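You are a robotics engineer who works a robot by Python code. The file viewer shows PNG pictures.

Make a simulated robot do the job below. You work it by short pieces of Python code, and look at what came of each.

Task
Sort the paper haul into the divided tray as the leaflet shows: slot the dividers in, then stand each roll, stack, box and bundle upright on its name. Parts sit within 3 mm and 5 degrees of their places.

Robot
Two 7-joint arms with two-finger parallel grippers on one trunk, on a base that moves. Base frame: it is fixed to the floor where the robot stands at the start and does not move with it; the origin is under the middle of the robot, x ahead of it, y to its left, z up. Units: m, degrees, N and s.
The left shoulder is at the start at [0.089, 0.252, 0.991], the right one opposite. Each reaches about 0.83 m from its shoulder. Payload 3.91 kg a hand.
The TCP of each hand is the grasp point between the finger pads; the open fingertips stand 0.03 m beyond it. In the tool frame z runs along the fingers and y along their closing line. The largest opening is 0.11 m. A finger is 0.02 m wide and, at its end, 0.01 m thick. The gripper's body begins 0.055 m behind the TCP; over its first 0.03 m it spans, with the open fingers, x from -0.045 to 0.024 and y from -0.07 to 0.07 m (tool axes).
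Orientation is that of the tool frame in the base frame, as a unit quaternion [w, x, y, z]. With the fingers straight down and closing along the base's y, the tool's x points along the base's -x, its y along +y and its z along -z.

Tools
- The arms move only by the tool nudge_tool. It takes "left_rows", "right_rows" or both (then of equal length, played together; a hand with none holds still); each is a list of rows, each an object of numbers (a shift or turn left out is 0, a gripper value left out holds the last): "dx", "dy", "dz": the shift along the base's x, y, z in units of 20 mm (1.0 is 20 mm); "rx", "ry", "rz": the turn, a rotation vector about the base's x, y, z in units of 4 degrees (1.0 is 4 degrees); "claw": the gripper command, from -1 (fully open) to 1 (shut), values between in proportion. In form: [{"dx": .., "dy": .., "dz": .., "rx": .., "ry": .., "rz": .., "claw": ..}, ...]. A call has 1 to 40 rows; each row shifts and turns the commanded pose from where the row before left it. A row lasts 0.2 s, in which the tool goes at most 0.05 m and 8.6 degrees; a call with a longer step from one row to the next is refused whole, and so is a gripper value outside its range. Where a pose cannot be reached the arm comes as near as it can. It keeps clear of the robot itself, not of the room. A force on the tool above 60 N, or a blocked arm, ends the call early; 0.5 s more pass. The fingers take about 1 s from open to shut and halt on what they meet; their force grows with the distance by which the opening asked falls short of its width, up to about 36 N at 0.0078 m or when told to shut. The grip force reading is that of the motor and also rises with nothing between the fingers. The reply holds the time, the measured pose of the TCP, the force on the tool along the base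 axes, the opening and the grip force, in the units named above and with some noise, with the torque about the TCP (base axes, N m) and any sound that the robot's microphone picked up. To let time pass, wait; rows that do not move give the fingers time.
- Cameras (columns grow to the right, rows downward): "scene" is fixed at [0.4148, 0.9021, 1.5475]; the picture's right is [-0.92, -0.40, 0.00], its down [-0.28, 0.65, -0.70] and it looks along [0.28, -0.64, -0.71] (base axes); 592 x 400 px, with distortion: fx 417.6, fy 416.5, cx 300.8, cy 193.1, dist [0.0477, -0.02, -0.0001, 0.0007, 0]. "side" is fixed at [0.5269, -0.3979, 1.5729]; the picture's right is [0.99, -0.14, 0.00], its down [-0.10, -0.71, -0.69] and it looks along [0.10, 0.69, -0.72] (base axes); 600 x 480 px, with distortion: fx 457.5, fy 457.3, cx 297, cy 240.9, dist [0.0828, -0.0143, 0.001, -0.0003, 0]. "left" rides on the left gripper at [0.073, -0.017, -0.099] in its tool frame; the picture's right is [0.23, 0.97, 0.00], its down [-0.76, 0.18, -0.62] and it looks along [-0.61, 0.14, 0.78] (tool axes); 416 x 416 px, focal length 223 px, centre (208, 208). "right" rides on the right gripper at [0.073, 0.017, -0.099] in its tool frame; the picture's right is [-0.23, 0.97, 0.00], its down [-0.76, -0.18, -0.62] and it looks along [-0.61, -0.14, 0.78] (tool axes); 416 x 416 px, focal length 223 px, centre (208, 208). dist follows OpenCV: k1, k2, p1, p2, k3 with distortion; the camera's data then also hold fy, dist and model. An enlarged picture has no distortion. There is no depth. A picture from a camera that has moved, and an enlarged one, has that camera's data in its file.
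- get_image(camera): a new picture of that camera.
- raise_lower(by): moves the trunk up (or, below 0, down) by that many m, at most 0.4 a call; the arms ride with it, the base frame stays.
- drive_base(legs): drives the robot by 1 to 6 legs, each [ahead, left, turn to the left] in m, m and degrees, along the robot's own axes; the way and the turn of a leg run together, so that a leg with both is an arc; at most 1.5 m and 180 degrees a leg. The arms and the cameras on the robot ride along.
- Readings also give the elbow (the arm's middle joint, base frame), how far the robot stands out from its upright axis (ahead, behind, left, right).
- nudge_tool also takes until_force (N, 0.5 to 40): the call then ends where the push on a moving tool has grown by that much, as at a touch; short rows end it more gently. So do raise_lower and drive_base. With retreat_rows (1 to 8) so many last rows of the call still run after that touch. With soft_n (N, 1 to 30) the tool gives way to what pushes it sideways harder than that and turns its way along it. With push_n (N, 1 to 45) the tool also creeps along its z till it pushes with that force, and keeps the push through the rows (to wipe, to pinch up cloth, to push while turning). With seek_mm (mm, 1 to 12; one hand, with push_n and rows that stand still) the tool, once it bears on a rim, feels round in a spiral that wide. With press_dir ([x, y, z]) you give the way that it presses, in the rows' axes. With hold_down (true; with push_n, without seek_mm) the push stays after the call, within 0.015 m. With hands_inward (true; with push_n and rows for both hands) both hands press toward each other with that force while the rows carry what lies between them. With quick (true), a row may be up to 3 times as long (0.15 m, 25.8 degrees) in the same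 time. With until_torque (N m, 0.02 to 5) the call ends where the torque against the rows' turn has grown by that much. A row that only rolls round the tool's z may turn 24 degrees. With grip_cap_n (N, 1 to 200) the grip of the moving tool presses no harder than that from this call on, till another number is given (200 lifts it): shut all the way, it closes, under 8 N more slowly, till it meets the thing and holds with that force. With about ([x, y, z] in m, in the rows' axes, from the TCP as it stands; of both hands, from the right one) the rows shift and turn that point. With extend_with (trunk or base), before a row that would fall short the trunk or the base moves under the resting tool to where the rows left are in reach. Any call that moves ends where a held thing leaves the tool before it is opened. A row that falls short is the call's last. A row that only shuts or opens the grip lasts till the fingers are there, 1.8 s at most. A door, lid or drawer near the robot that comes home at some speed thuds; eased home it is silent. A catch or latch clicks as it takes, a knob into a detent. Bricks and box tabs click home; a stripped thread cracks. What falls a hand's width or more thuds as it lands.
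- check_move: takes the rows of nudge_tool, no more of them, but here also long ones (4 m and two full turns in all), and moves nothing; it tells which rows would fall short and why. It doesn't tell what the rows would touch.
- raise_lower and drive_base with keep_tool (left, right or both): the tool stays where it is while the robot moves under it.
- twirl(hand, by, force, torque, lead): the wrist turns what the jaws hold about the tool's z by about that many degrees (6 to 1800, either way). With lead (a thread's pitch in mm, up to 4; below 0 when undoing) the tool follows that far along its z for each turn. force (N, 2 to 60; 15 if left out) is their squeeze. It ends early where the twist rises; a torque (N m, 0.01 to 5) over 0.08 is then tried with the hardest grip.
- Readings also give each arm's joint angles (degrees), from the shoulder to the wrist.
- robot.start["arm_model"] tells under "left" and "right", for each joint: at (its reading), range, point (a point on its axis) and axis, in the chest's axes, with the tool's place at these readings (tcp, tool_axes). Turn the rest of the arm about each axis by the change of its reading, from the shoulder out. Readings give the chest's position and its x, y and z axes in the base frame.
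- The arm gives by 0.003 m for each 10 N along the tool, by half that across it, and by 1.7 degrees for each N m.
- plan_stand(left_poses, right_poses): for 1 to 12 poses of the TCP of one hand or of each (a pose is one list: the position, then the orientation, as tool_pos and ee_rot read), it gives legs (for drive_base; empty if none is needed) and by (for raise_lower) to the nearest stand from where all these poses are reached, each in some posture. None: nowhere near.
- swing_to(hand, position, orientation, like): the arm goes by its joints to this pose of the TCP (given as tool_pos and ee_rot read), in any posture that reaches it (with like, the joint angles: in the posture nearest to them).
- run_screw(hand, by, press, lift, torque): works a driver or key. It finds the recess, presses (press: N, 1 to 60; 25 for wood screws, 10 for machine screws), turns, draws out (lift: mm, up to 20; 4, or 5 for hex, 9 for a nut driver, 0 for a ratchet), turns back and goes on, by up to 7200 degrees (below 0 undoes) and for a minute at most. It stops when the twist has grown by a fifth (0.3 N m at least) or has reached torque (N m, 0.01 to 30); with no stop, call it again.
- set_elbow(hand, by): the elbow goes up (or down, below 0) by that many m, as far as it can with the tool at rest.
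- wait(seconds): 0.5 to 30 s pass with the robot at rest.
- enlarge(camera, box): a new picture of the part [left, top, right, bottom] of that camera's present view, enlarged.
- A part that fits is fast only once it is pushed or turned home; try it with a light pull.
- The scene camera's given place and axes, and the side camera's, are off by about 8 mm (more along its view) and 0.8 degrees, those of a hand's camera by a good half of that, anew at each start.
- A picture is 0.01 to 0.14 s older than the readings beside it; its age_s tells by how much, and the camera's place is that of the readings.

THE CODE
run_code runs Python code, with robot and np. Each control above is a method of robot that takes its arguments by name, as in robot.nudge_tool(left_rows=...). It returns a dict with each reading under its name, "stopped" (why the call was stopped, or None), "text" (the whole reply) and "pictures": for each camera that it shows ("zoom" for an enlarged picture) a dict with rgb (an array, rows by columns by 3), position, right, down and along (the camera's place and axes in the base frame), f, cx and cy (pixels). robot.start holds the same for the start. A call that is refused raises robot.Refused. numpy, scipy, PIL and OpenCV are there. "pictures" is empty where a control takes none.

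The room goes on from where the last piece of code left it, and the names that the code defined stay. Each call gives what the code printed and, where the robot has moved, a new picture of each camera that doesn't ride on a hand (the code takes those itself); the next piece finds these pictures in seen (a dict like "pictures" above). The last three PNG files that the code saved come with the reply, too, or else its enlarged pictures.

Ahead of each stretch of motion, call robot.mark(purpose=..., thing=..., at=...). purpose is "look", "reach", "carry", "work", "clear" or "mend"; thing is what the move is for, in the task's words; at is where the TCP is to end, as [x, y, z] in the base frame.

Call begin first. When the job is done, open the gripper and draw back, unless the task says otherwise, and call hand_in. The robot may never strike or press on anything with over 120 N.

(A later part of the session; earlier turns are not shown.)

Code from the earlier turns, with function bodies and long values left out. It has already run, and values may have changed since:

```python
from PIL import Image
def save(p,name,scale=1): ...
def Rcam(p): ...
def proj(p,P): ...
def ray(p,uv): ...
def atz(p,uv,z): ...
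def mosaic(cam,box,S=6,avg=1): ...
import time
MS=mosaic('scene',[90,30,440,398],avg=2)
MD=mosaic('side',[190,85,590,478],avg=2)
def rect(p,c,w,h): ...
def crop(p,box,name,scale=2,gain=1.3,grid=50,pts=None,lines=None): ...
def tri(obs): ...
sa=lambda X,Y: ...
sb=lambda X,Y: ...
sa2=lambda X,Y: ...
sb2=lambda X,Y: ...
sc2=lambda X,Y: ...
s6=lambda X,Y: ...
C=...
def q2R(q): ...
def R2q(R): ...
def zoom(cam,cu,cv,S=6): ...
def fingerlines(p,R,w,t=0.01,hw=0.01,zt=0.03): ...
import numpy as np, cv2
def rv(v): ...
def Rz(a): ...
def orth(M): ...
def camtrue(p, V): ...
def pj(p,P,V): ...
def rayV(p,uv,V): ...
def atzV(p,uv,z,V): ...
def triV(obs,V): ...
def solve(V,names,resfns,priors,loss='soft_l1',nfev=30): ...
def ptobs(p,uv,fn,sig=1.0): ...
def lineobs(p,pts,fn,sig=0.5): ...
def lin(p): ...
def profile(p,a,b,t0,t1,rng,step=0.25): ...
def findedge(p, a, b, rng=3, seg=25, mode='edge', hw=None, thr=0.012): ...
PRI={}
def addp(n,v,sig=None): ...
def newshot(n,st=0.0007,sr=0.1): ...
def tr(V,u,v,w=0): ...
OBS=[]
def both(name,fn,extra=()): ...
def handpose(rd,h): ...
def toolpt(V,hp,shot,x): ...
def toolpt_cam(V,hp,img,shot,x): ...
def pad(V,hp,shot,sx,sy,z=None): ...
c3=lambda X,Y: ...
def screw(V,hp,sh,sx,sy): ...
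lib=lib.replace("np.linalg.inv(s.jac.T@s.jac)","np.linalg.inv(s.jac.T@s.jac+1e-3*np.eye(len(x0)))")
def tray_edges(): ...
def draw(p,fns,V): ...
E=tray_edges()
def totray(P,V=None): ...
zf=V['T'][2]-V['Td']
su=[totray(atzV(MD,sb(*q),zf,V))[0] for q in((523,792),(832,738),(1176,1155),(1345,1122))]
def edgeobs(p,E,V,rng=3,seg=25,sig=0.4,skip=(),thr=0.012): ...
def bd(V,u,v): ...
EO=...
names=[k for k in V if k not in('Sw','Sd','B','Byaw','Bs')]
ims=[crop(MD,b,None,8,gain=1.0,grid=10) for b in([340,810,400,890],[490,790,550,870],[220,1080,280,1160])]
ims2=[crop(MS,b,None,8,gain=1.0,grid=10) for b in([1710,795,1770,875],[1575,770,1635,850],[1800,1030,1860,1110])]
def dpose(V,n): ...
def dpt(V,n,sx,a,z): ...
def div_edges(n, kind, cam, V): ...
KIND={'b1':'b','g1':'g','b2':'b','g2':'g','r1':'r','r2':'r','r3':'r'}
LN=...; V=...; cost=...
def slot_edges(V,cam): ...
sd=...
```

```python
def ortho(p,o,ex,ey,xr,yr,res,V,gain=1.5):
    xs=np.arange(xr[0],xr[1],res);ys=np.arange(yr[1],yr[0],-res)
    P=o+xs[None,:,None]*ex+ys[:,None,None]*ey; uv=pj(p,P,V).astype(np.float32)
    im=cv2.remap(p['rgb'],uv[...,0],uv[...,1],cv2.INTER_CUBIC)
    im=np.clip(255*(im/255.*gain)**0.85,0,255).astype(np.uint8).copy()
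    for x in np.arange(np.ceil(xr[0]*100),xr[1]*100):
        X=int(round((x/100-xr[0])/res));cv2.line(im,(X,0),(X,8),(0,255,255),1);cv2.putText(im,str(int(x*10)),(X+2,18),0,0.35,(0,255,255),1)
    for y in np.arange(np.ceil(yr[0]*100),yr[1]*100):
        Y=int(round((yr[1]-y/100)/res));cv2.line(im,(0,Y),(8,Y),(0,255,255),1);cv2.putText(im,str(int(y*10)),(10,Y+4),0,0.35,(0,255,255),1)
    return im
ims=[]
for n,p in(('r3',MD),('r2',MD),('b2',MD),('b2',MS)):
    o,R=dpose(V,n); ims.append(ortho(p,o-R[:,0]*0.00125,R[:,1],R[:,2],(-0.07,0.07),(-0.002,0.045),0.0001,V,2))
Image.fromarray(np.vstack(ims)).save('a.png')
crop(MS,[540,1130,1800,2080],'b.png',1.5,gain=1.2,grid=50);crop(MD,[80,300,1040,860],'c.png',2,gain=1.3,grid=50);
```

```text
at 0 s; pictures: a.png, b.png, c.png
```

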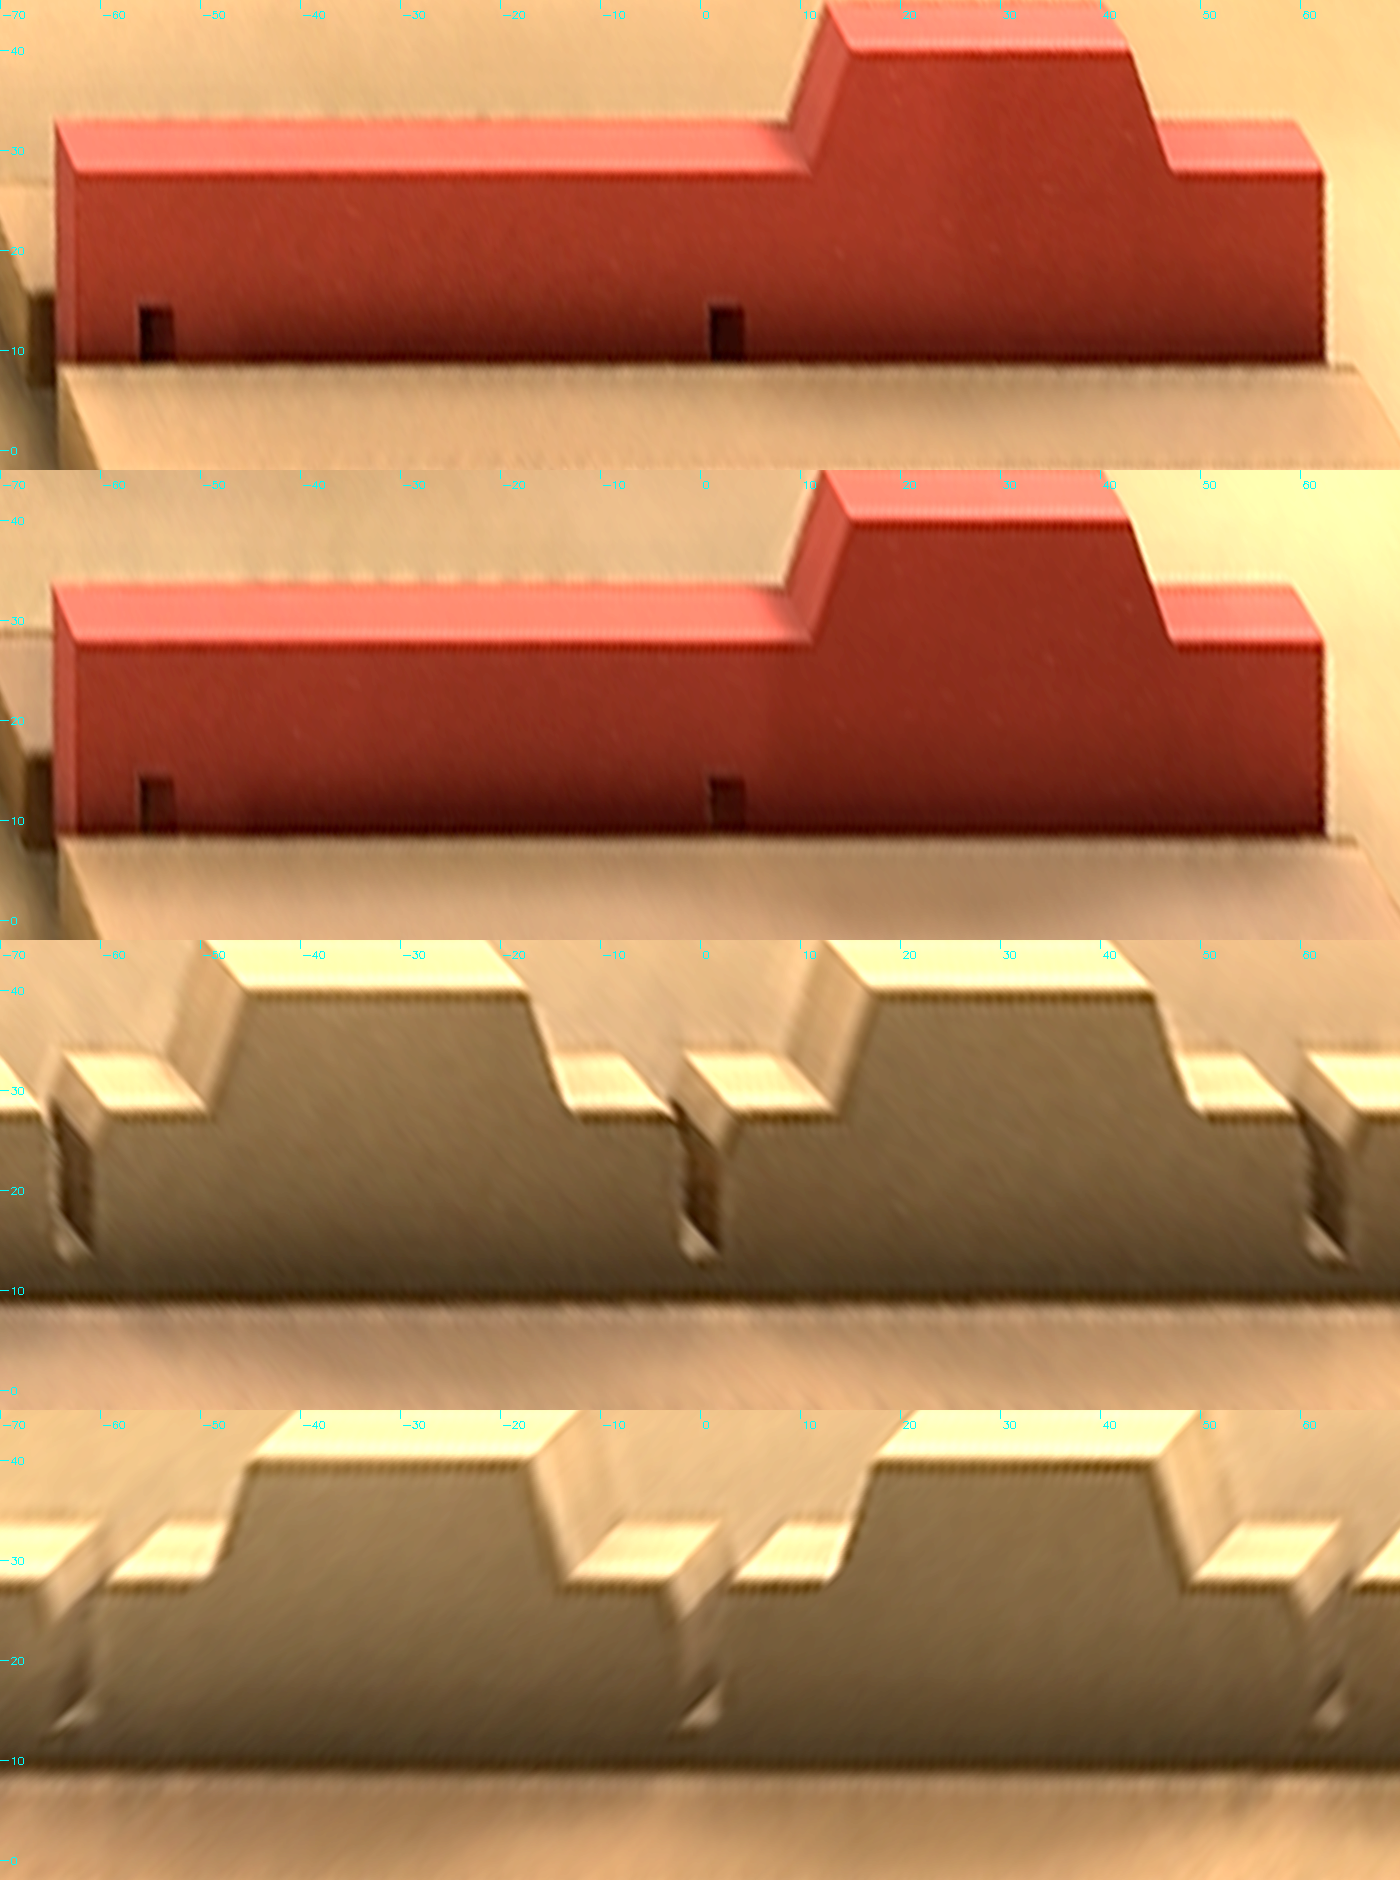

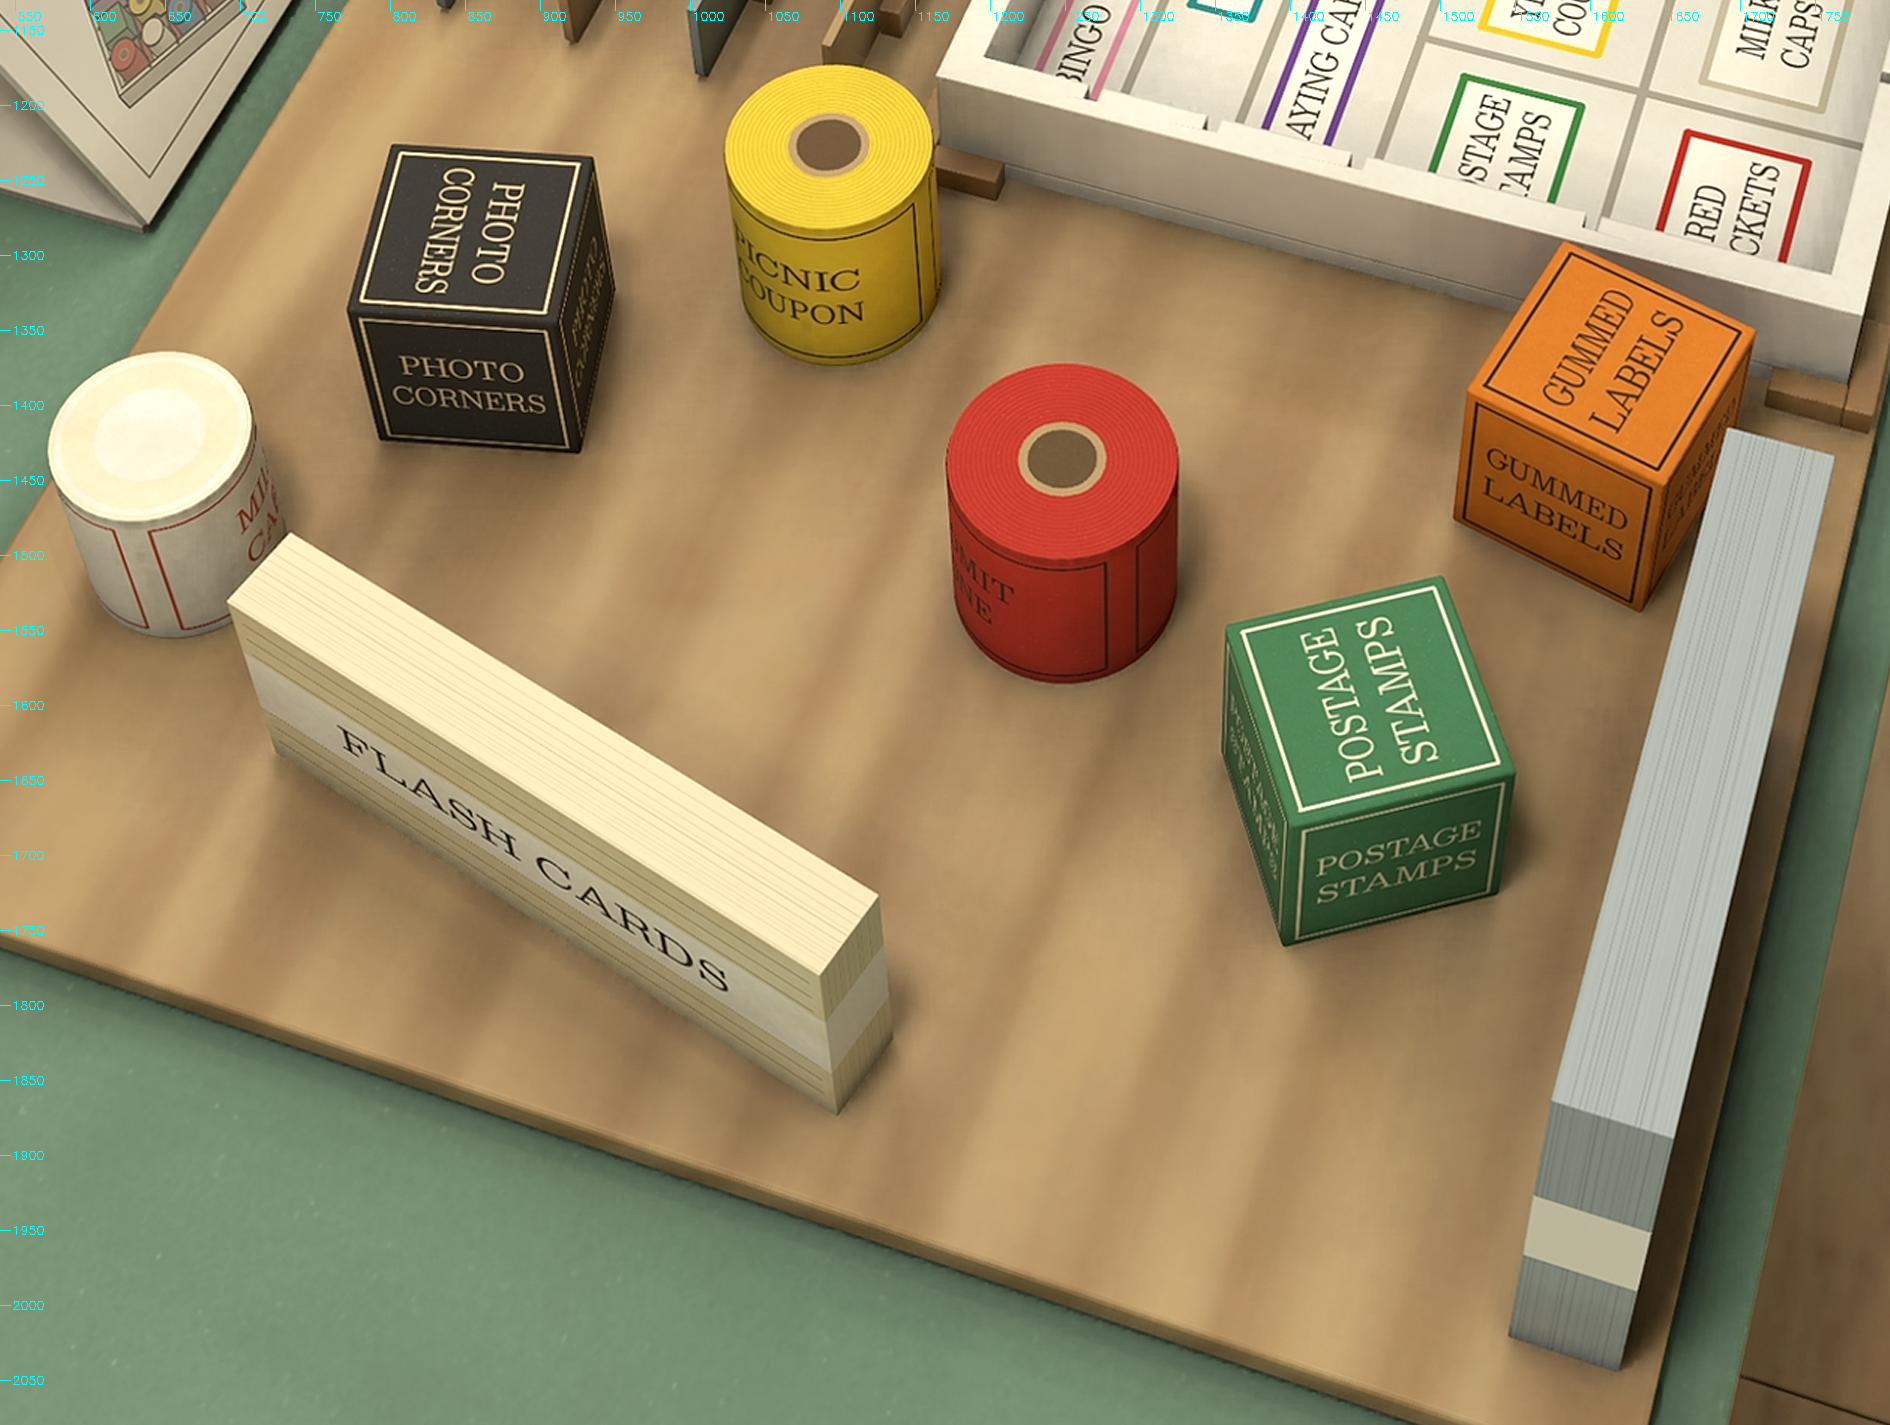

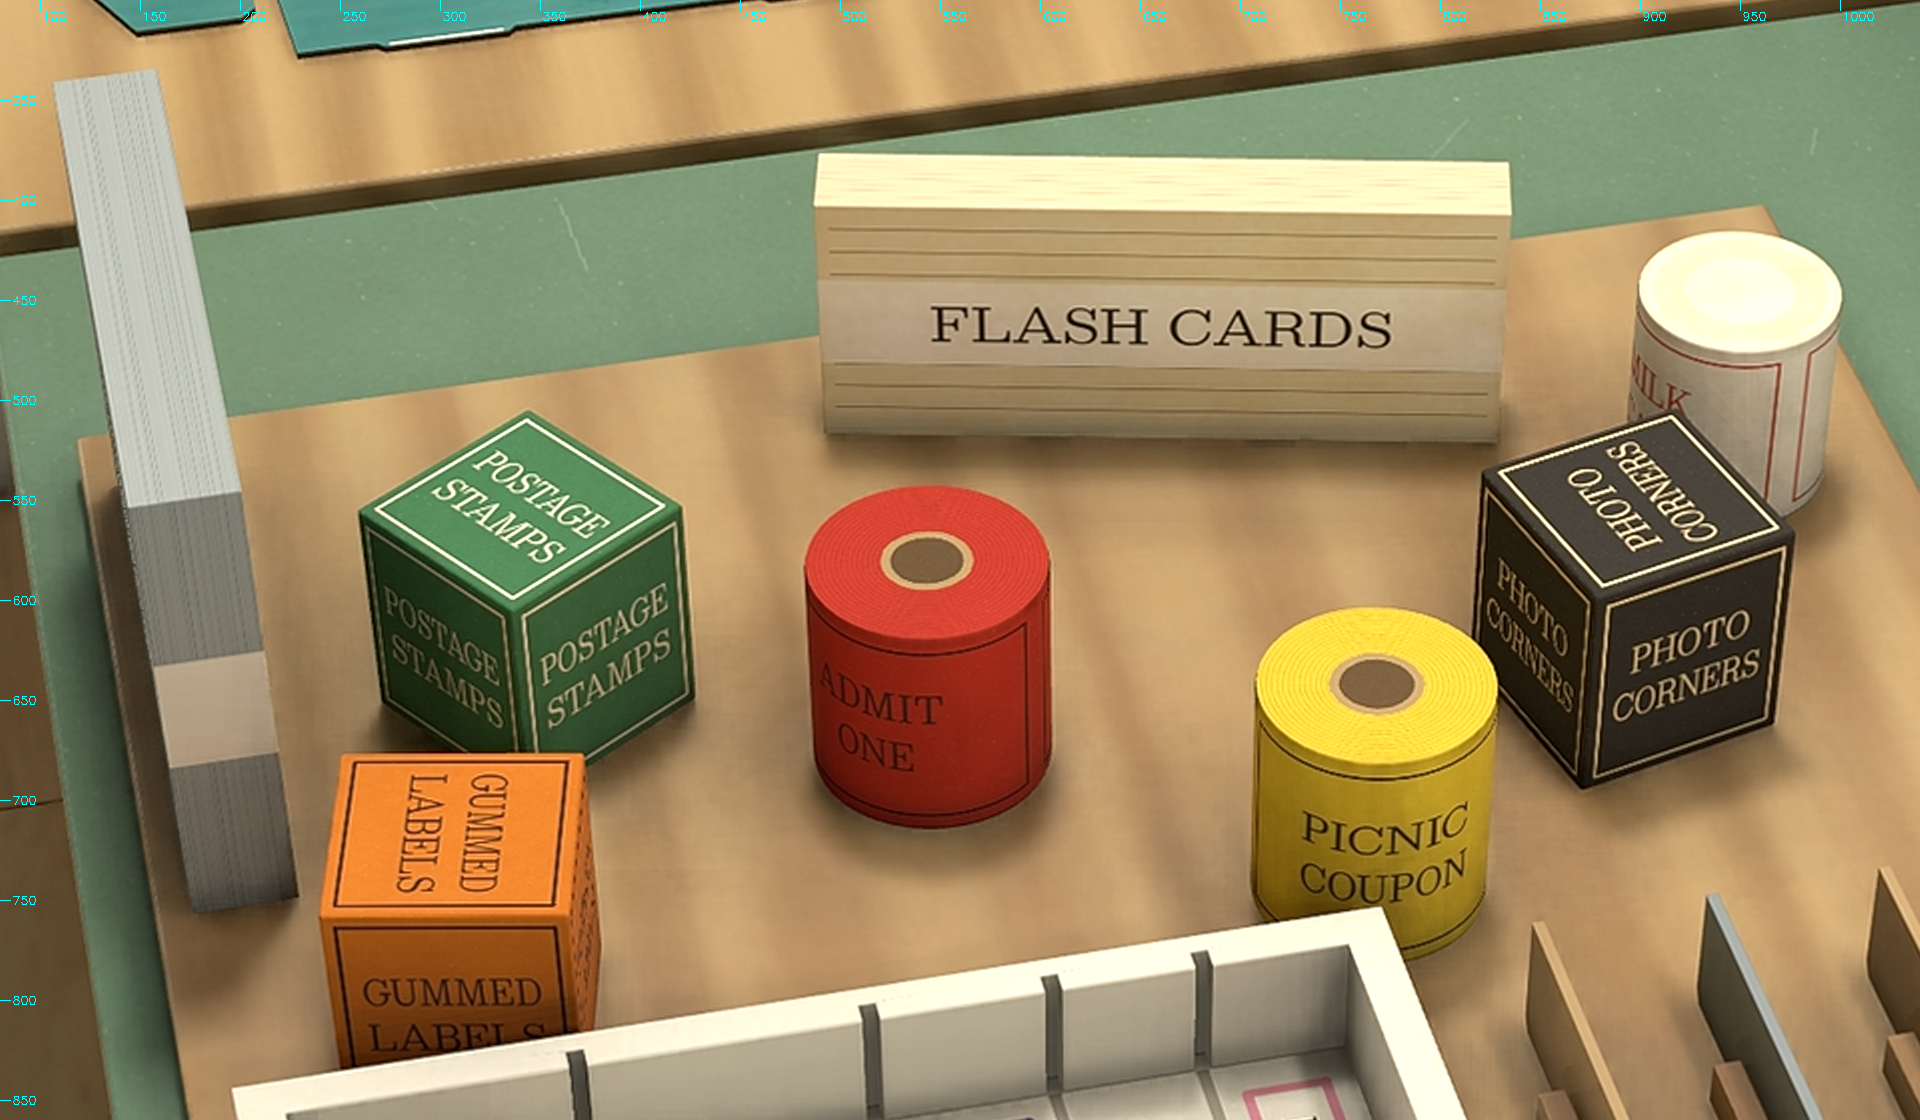

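```python
crop(MS,[1330,350,2000,850],'a.png',2.5,gain=1.3,grid=50);crop(MD,[320,1230,1320,2150],'b.png',1.8,gain=1.4,grid=50);
```

```text
at 0 s; pictures: a.png, b.png
```

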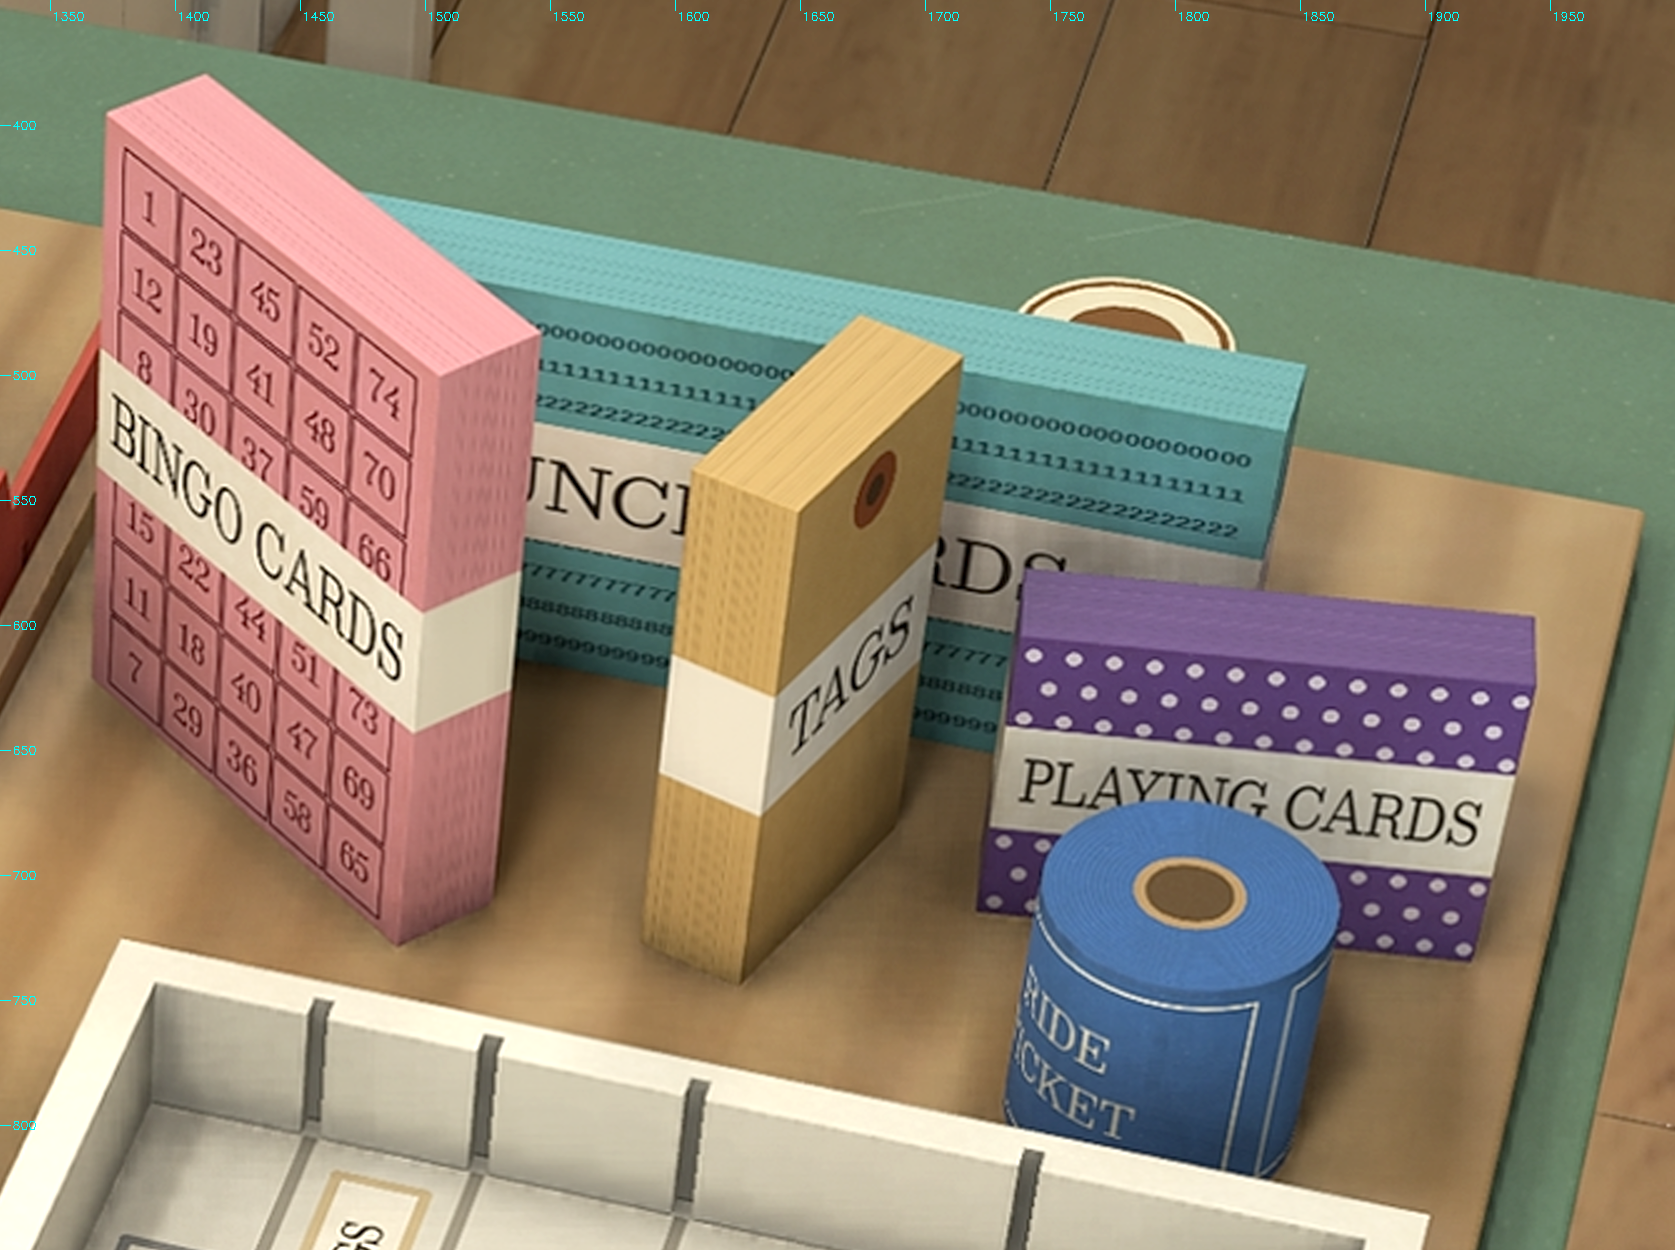

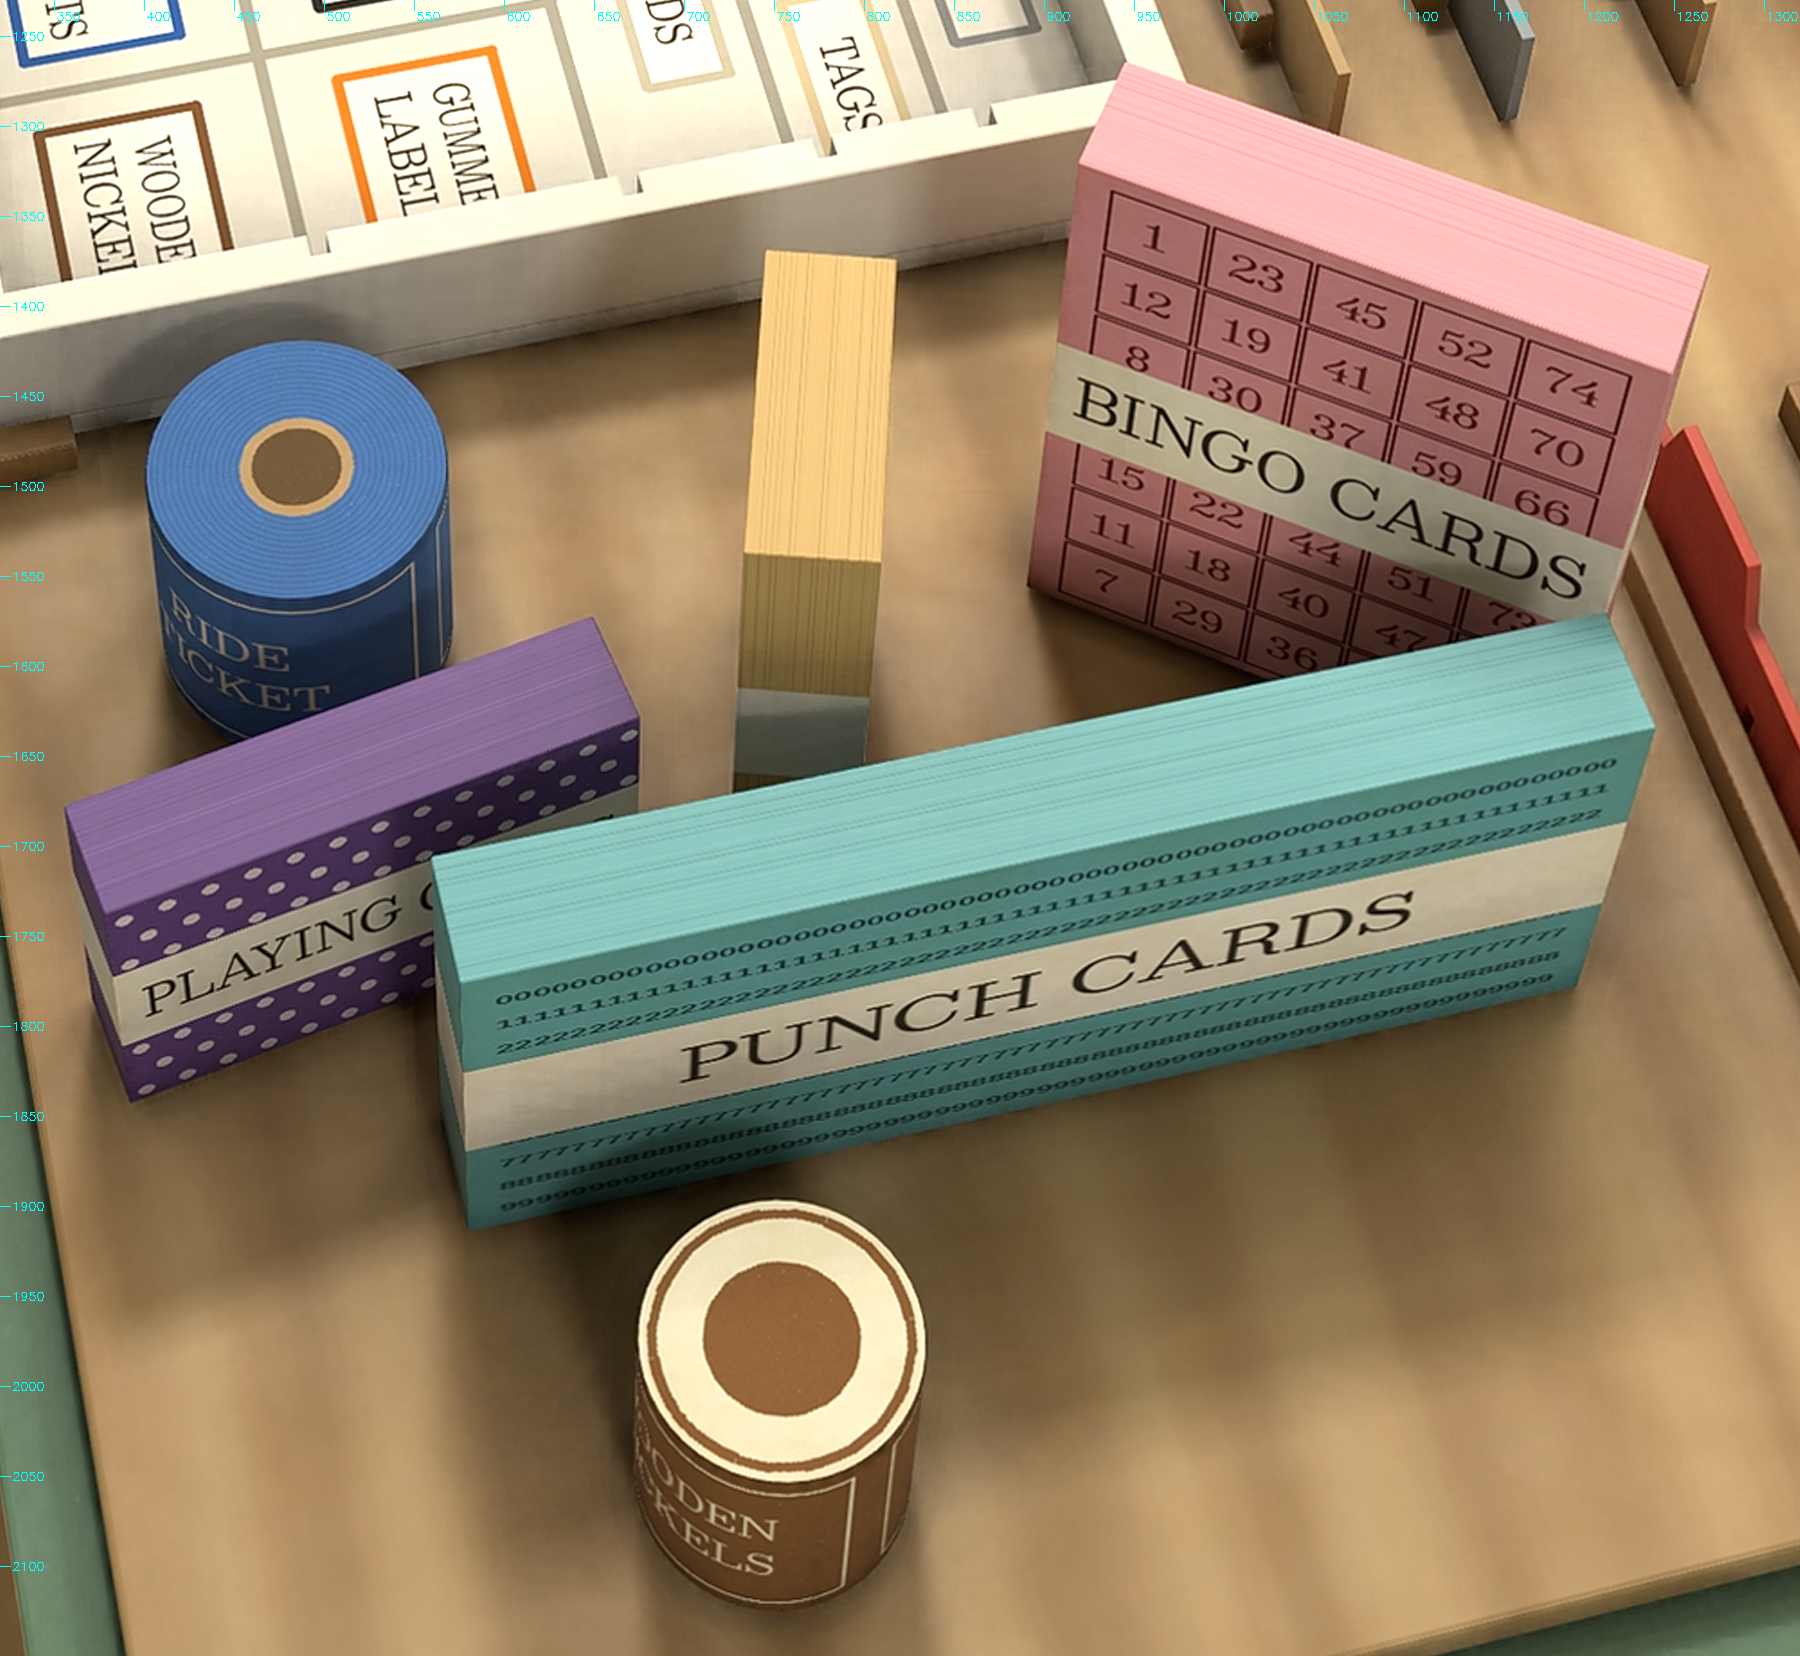

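```python
ml=lambda X,Y:(540+X/1.5,1130+Y/1.5); dl=lambda X,Y:(80+X/2,300+Y/2); mr=lambda X,Y:(1330+X/2.5,350+Y/2.5); dr=lambda X,Y:(320+X/1.8,1230+Y/1.8)
BX={'flash':([ml(291,533),ml(228,602),ml(820,975),ml(879,896)],[dl(1511,214),dl(1508,163),dl(819,154),dl(814,206)]),
'post':([ml(1727,428),ml(1834,455),ml(1673,1137),ml(1551,1100)],[dl(241,492),dl(128,507),dl(54,82),dl(157,69)]),
'green':([ml(1443,576),ml(1516,772),ml(1290,823),ml(1226,624)],[dl(516,610),dl(360,513),dl(527,410),dl(681,505)]),
'orange':([ml(1564,242),ml(1755,329),ml(1658,487),ml(1466,392)],[dl(571,917),dl(321,917),dl(342,755),dl(584,754)]),
'black':([ml(393,145),ml(594,156),ml(556,321),ml(348,310)],[dl(1794,537),dl(1597,595),dl(1483,470),dl(1675,408)]),
'bingo':([mr(106,113),mr(207,74),mr(540,335),mr(440,377)],[dr(1708,266),dr(1673,375),dr(1079,162),dr(1126,62)]),
'tags':([mr(799,512),mr(693,470),mr(862,316),mr(963,356)],[dr(766,251),dr(896,260),dr(881,562),dr(744,552)]),
'punch':([mr(1306,366),mr(1288,430)],[dr(461,982),dr(432,856),dr(1605,613),dr(1654,728)]),
'play':([mr(1020,637),mr(1024,571),mr(1534,617),mr(1536,685)],[dr(592,617),dr(639,715),dr(104,914),dr(65,807)])}
for n,(a,b) in BX.items():
    z=np.mean([triV([(MS,p),(MD,q)],V)[0][2] for p,q in zip(a,b)])
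    P=atzV(MD,np.array(b),z,V);c=P.mean(0);d=(P[3]-P[0]+P[2]-P[1])/2;t=(P[1]-P[0]+P[2]-P[3])/2
    yaw=(np.degrees(np.arctan2(d[1],d[0]))-90+90)%180-90
    addp(n,[c[0],c[1],V['zb'],yaw,0,0]);PRI[n]=(V[n].copy(),np.array([.01,.01,0.0001,5,0.01,0.01]));addp(n+'D',[np.linalg.norm(t),np.linalg.norm(d),z-V['zb']],0.002);KIND[n]='box'
CY={'red':(ml(1062,459),dl(927,560),0.05),'yellow':(ml(828,145),dl(1376,683),0.048),'milk':(ml(150,435),dl(1740,291),0.044),'blue':(mr(1190,893),dr(296,467),0.05)}
for n,(a,b,d) in CY.items():
    X,e=triV([(MS,a),(MD,b)],V);addp(n,[X[0],X[1],V['zb'],0,0,0]);PRI[n]=(V[n].copy(),np.array([.01,.01,0.0001,0.01,0.01,0.01]));addp(n+'D',[d,d,X[2]-V['zb']],0.003);KIND[n]='cyl'
X,e=triV([(MS,mr(1126,345)),(MD,dr(781,1339))],V);n='nickel';addp(n,[X[0],X[1],V['zb'],0,0,0]);PRI[n]=(V[n].copy(),np.array([.01,.01,0.0001,0.01,0.01,0.01]));addp(n+'D',[0.042,0.042,X[2]-V['zb']],0.003);KIND[n]='cyl'
def bpt(V,n,x,y,z):
    o,R=dpose(V,n);D=V[n+'D']; return o+R@np.array([x*D[0]/2,y*(D[1] if KIND[n]=='box' else D[0])/2,z*D[2]])
def item_edges(n,cam,V):
    o,R=dpose(V,n);D=V[n+'D'];c=(camtrue(cam,V)[1]-o)@R;E=[]
    def A(name,a,b): E.append((n+name,lambda V,a=a,b=b:[bpt(V,n,*a),bpt(V,n,*b)],'edge',0))
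    if KIND[n]=='box':
        k=0.85
        vx={s:c[0]*s>D[0]/2+0.01 for s in(1,-1)};vy={s:c[1]*s>D[1]/2+0.01 for s in(1,-1)}
        for s in(1,-1):
            A(f'tx{s}',(s,-k,1),(s,k,1));A(f'ty{s}',(-k,s,1),(k,s,1))
            if vx[s]:A(f'bx{s}',(s,-k,0),(s,k,0))
            if vy[s]:A(f'by{s}',(-k,s,0),(k,s,0))
            for t in(1,-1):
                if vx[s] or vy[t]:A(f'v{s}{t}',(s,t,0.08),(s,t,0.92))
    else:
        a0=np.arctan2(c[1],c[0]);h=np.arccos(D[0]/2/np.hypot(c[0],c[1]))
        for i in range(24):
            a=a0+i*np.pi/12;d=0.06;r=1/np.cos(d)*(1-d*d/6)
            p0=(r*np.cos(a-d),r*np.sin(a-d));p1=(r*np.cos(a+d),r*np.sin(a+d))
            A(f't{i}',(*p0,1),(*p1,1))
            if np.cos(a-a0)>0.3:A(f'b{i}',(*p0,0),(*p1,0))
        for s in(1,-1): A(f's{s}',(np.cos(a0+s*h),np.sin(a0+s*h),0.08),(np.cos(a0+s*h),np.sin(a0+s*h),0.92))
    return E
ITEMS=['red','milk','blue','nickel','yellow','green','black','orange','play','flash','punch','tags','bingo','post']
def blocked(P,cam,V,skip=()):
    # is the sight line from the camera to P cut by another item
    oc=camtrue(cam,V)[1]; d=oc-P; d=d/np.linalg.norm(d); S=P+np.arange(0.003,0.2,0.002)[:,None]*d
    for m in ITEMS:
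        if m in skip: continue
        o,R=dpose(V,m);q=(S-o)@R;D=V[m+'D'];e=0.0015
        ins=(np.abs(q[:,0])<D[0]/2+e)&(np.abs(q[:,1])<D[1]/2+e) if KIND[m]=='box' else np.hypot(q[:,0],q[:,1])<D[0]/2+e
        if (ins&(q[:,2]>0)&(q[:,2]<D[2]+e)).any(): return True
    q=(S-V['T'])@Rz(V['Tyaw'])
    wall=(np.abs(q[:,0])<0.114)&(np.abs(q[:,1])<0.135)&~((np.abs(q[:,0])<0.103)&(np.abs(q[:,1])<0.124))&(q[:,2]<0.001)
    return bool(wall.any())
def visedges(E,cam,V,n,k=None,extra=None):
    out=[]
    for name,fn,mode,hw in E:
        P=np.array(fn(V));L=np.linalg.norm(P[1]-P[0]);m=max(1,int(round(L/0.014)))
        for i in range(m):
            t0,t1=i/m,(i+1)/m
            Q=[P[0]+t*(P[1]-P[0]) for t in(t0,t1)]
            if any(blocked(q,cam,V,(n,)) or (extra is not None and extra(q,cam)) for q in Q): continue
            def f(V,fn=fn,t0=t0,t1=t1):
                a,b=fn(V); return [a+t0*(b-a),a+t1*(b-a)]
            out.append((name,f,mode,hw))
    return out
t0=time.time()
LN={'scene':[],'side':[]}
for n in ITEMS:
    for it,rng in enumerate((4,2.5,1.8) if KIND[n]=='cyl' else (2.5,1.8)):
        O=[];EE={}
        for p in(MS,MD):
            EE[p['cam']]=visedges(item_edges(n,p,V),p,V,n); O+=edgeobs(p,EE[p['cam']],V,rng=rng,seg=100,sig=0.5)[0]
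        V,sd,c=solve(V,[n,n+'D'],O,PRI)
    for k in LN: LN[k]+=[e[1] for e in EE[k]]
    print(n,len(O),round(c,1),'uv',np.round(totray(V[n][:3])*1000,1),'yaw rel',round(V[n][3]-V['Tyaw'],2),'D',np.round(V[n+'D']*1000,1))
print(time.time()-t0)
crop(MS,[540,350,2000,2080],'a.png',1,gain=1.2,grid=0,lines=draw(MS,LN['scene'],V));crop(MD,[80,300,1320,2150],'b.png',1,gain=1.2,grid=0,lines=draw(MD,LN['side'],V))
o=tr(V,0,0,-V['Td']);R=Rz(V['Tyaw'])
im=np.vstack([ortho(p,o,R[:,1],R[:,0],(-0.13,0.13),(-0.11,0.11),0.00025,V,1) for p in(MS,MD)]);Image.fromarray(im).save('c.png')
```

```text
red 76 20.1 uv [ 44.3 239.1 -33.8] yaw rel -4.92 D [50.1 50.  51. ]
milk 63 30.3 uv [236.8 294.2 -33.9] yaw rel -4.92 D [44.  44.  48.1]
blue 61 20.0 uv [ -61.9 -182.6  -34.1] yaw rel -4.92 D [50.1 50.  51.2]
nickel 47 38.9 uv [ -20.4 -342.5  -33.9] yaw rel -4.92 D [42.1 42.  46.5]
yellow 72 13.8 uv [122.9 176.6 -34. ] yaw rel -4.92 D [48.1 48.  54.1]
green 46 24.1 uv [-34.4 274.5 -34. ] yaw rel -56.93 D [47.4 47.8 51.7]
black 49 58.2 uv [191.8 223.9 -34. ] yaw rel 12.67 D [47.5 47.  51.5]
orange 43 14.8 uv [-62.8 176.6 -34. ] yaw rel -12.74 D [47.7 47.6 51.8]
play 47 18.5 uv [ -64.3 -245.1  -34.1] yaw rel -80.94 D [19.7 88.9 63.2]
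flash 76 34.2 uv [118.9 342.7 -33.7] yaw rel 75.54 D [ 19.7 151.7  61.7]
punch 71 8.9 uv [  35.4 -285.4  -33.9] yaw rel -90.27 D [ 20.7 186.7  83. ]
tags 45 8.2 uv [  15.4 -224.5  -34. ] yaw rel -18.11 D [ 20.8  55.7 105. ]
bingo 71 20.4 uv [ 106.8 -223.9  -33.9] yaw rel 52.62 D [ 21.6  95.8 124.9]
post 66 22.0 uv [-103.2  297.4  -34. ] yaw rel -0.07 D [ 21.9 147.5 105. ]
20.30134129524231
at 0 s; pictures: a.png, b.png, c.png
```

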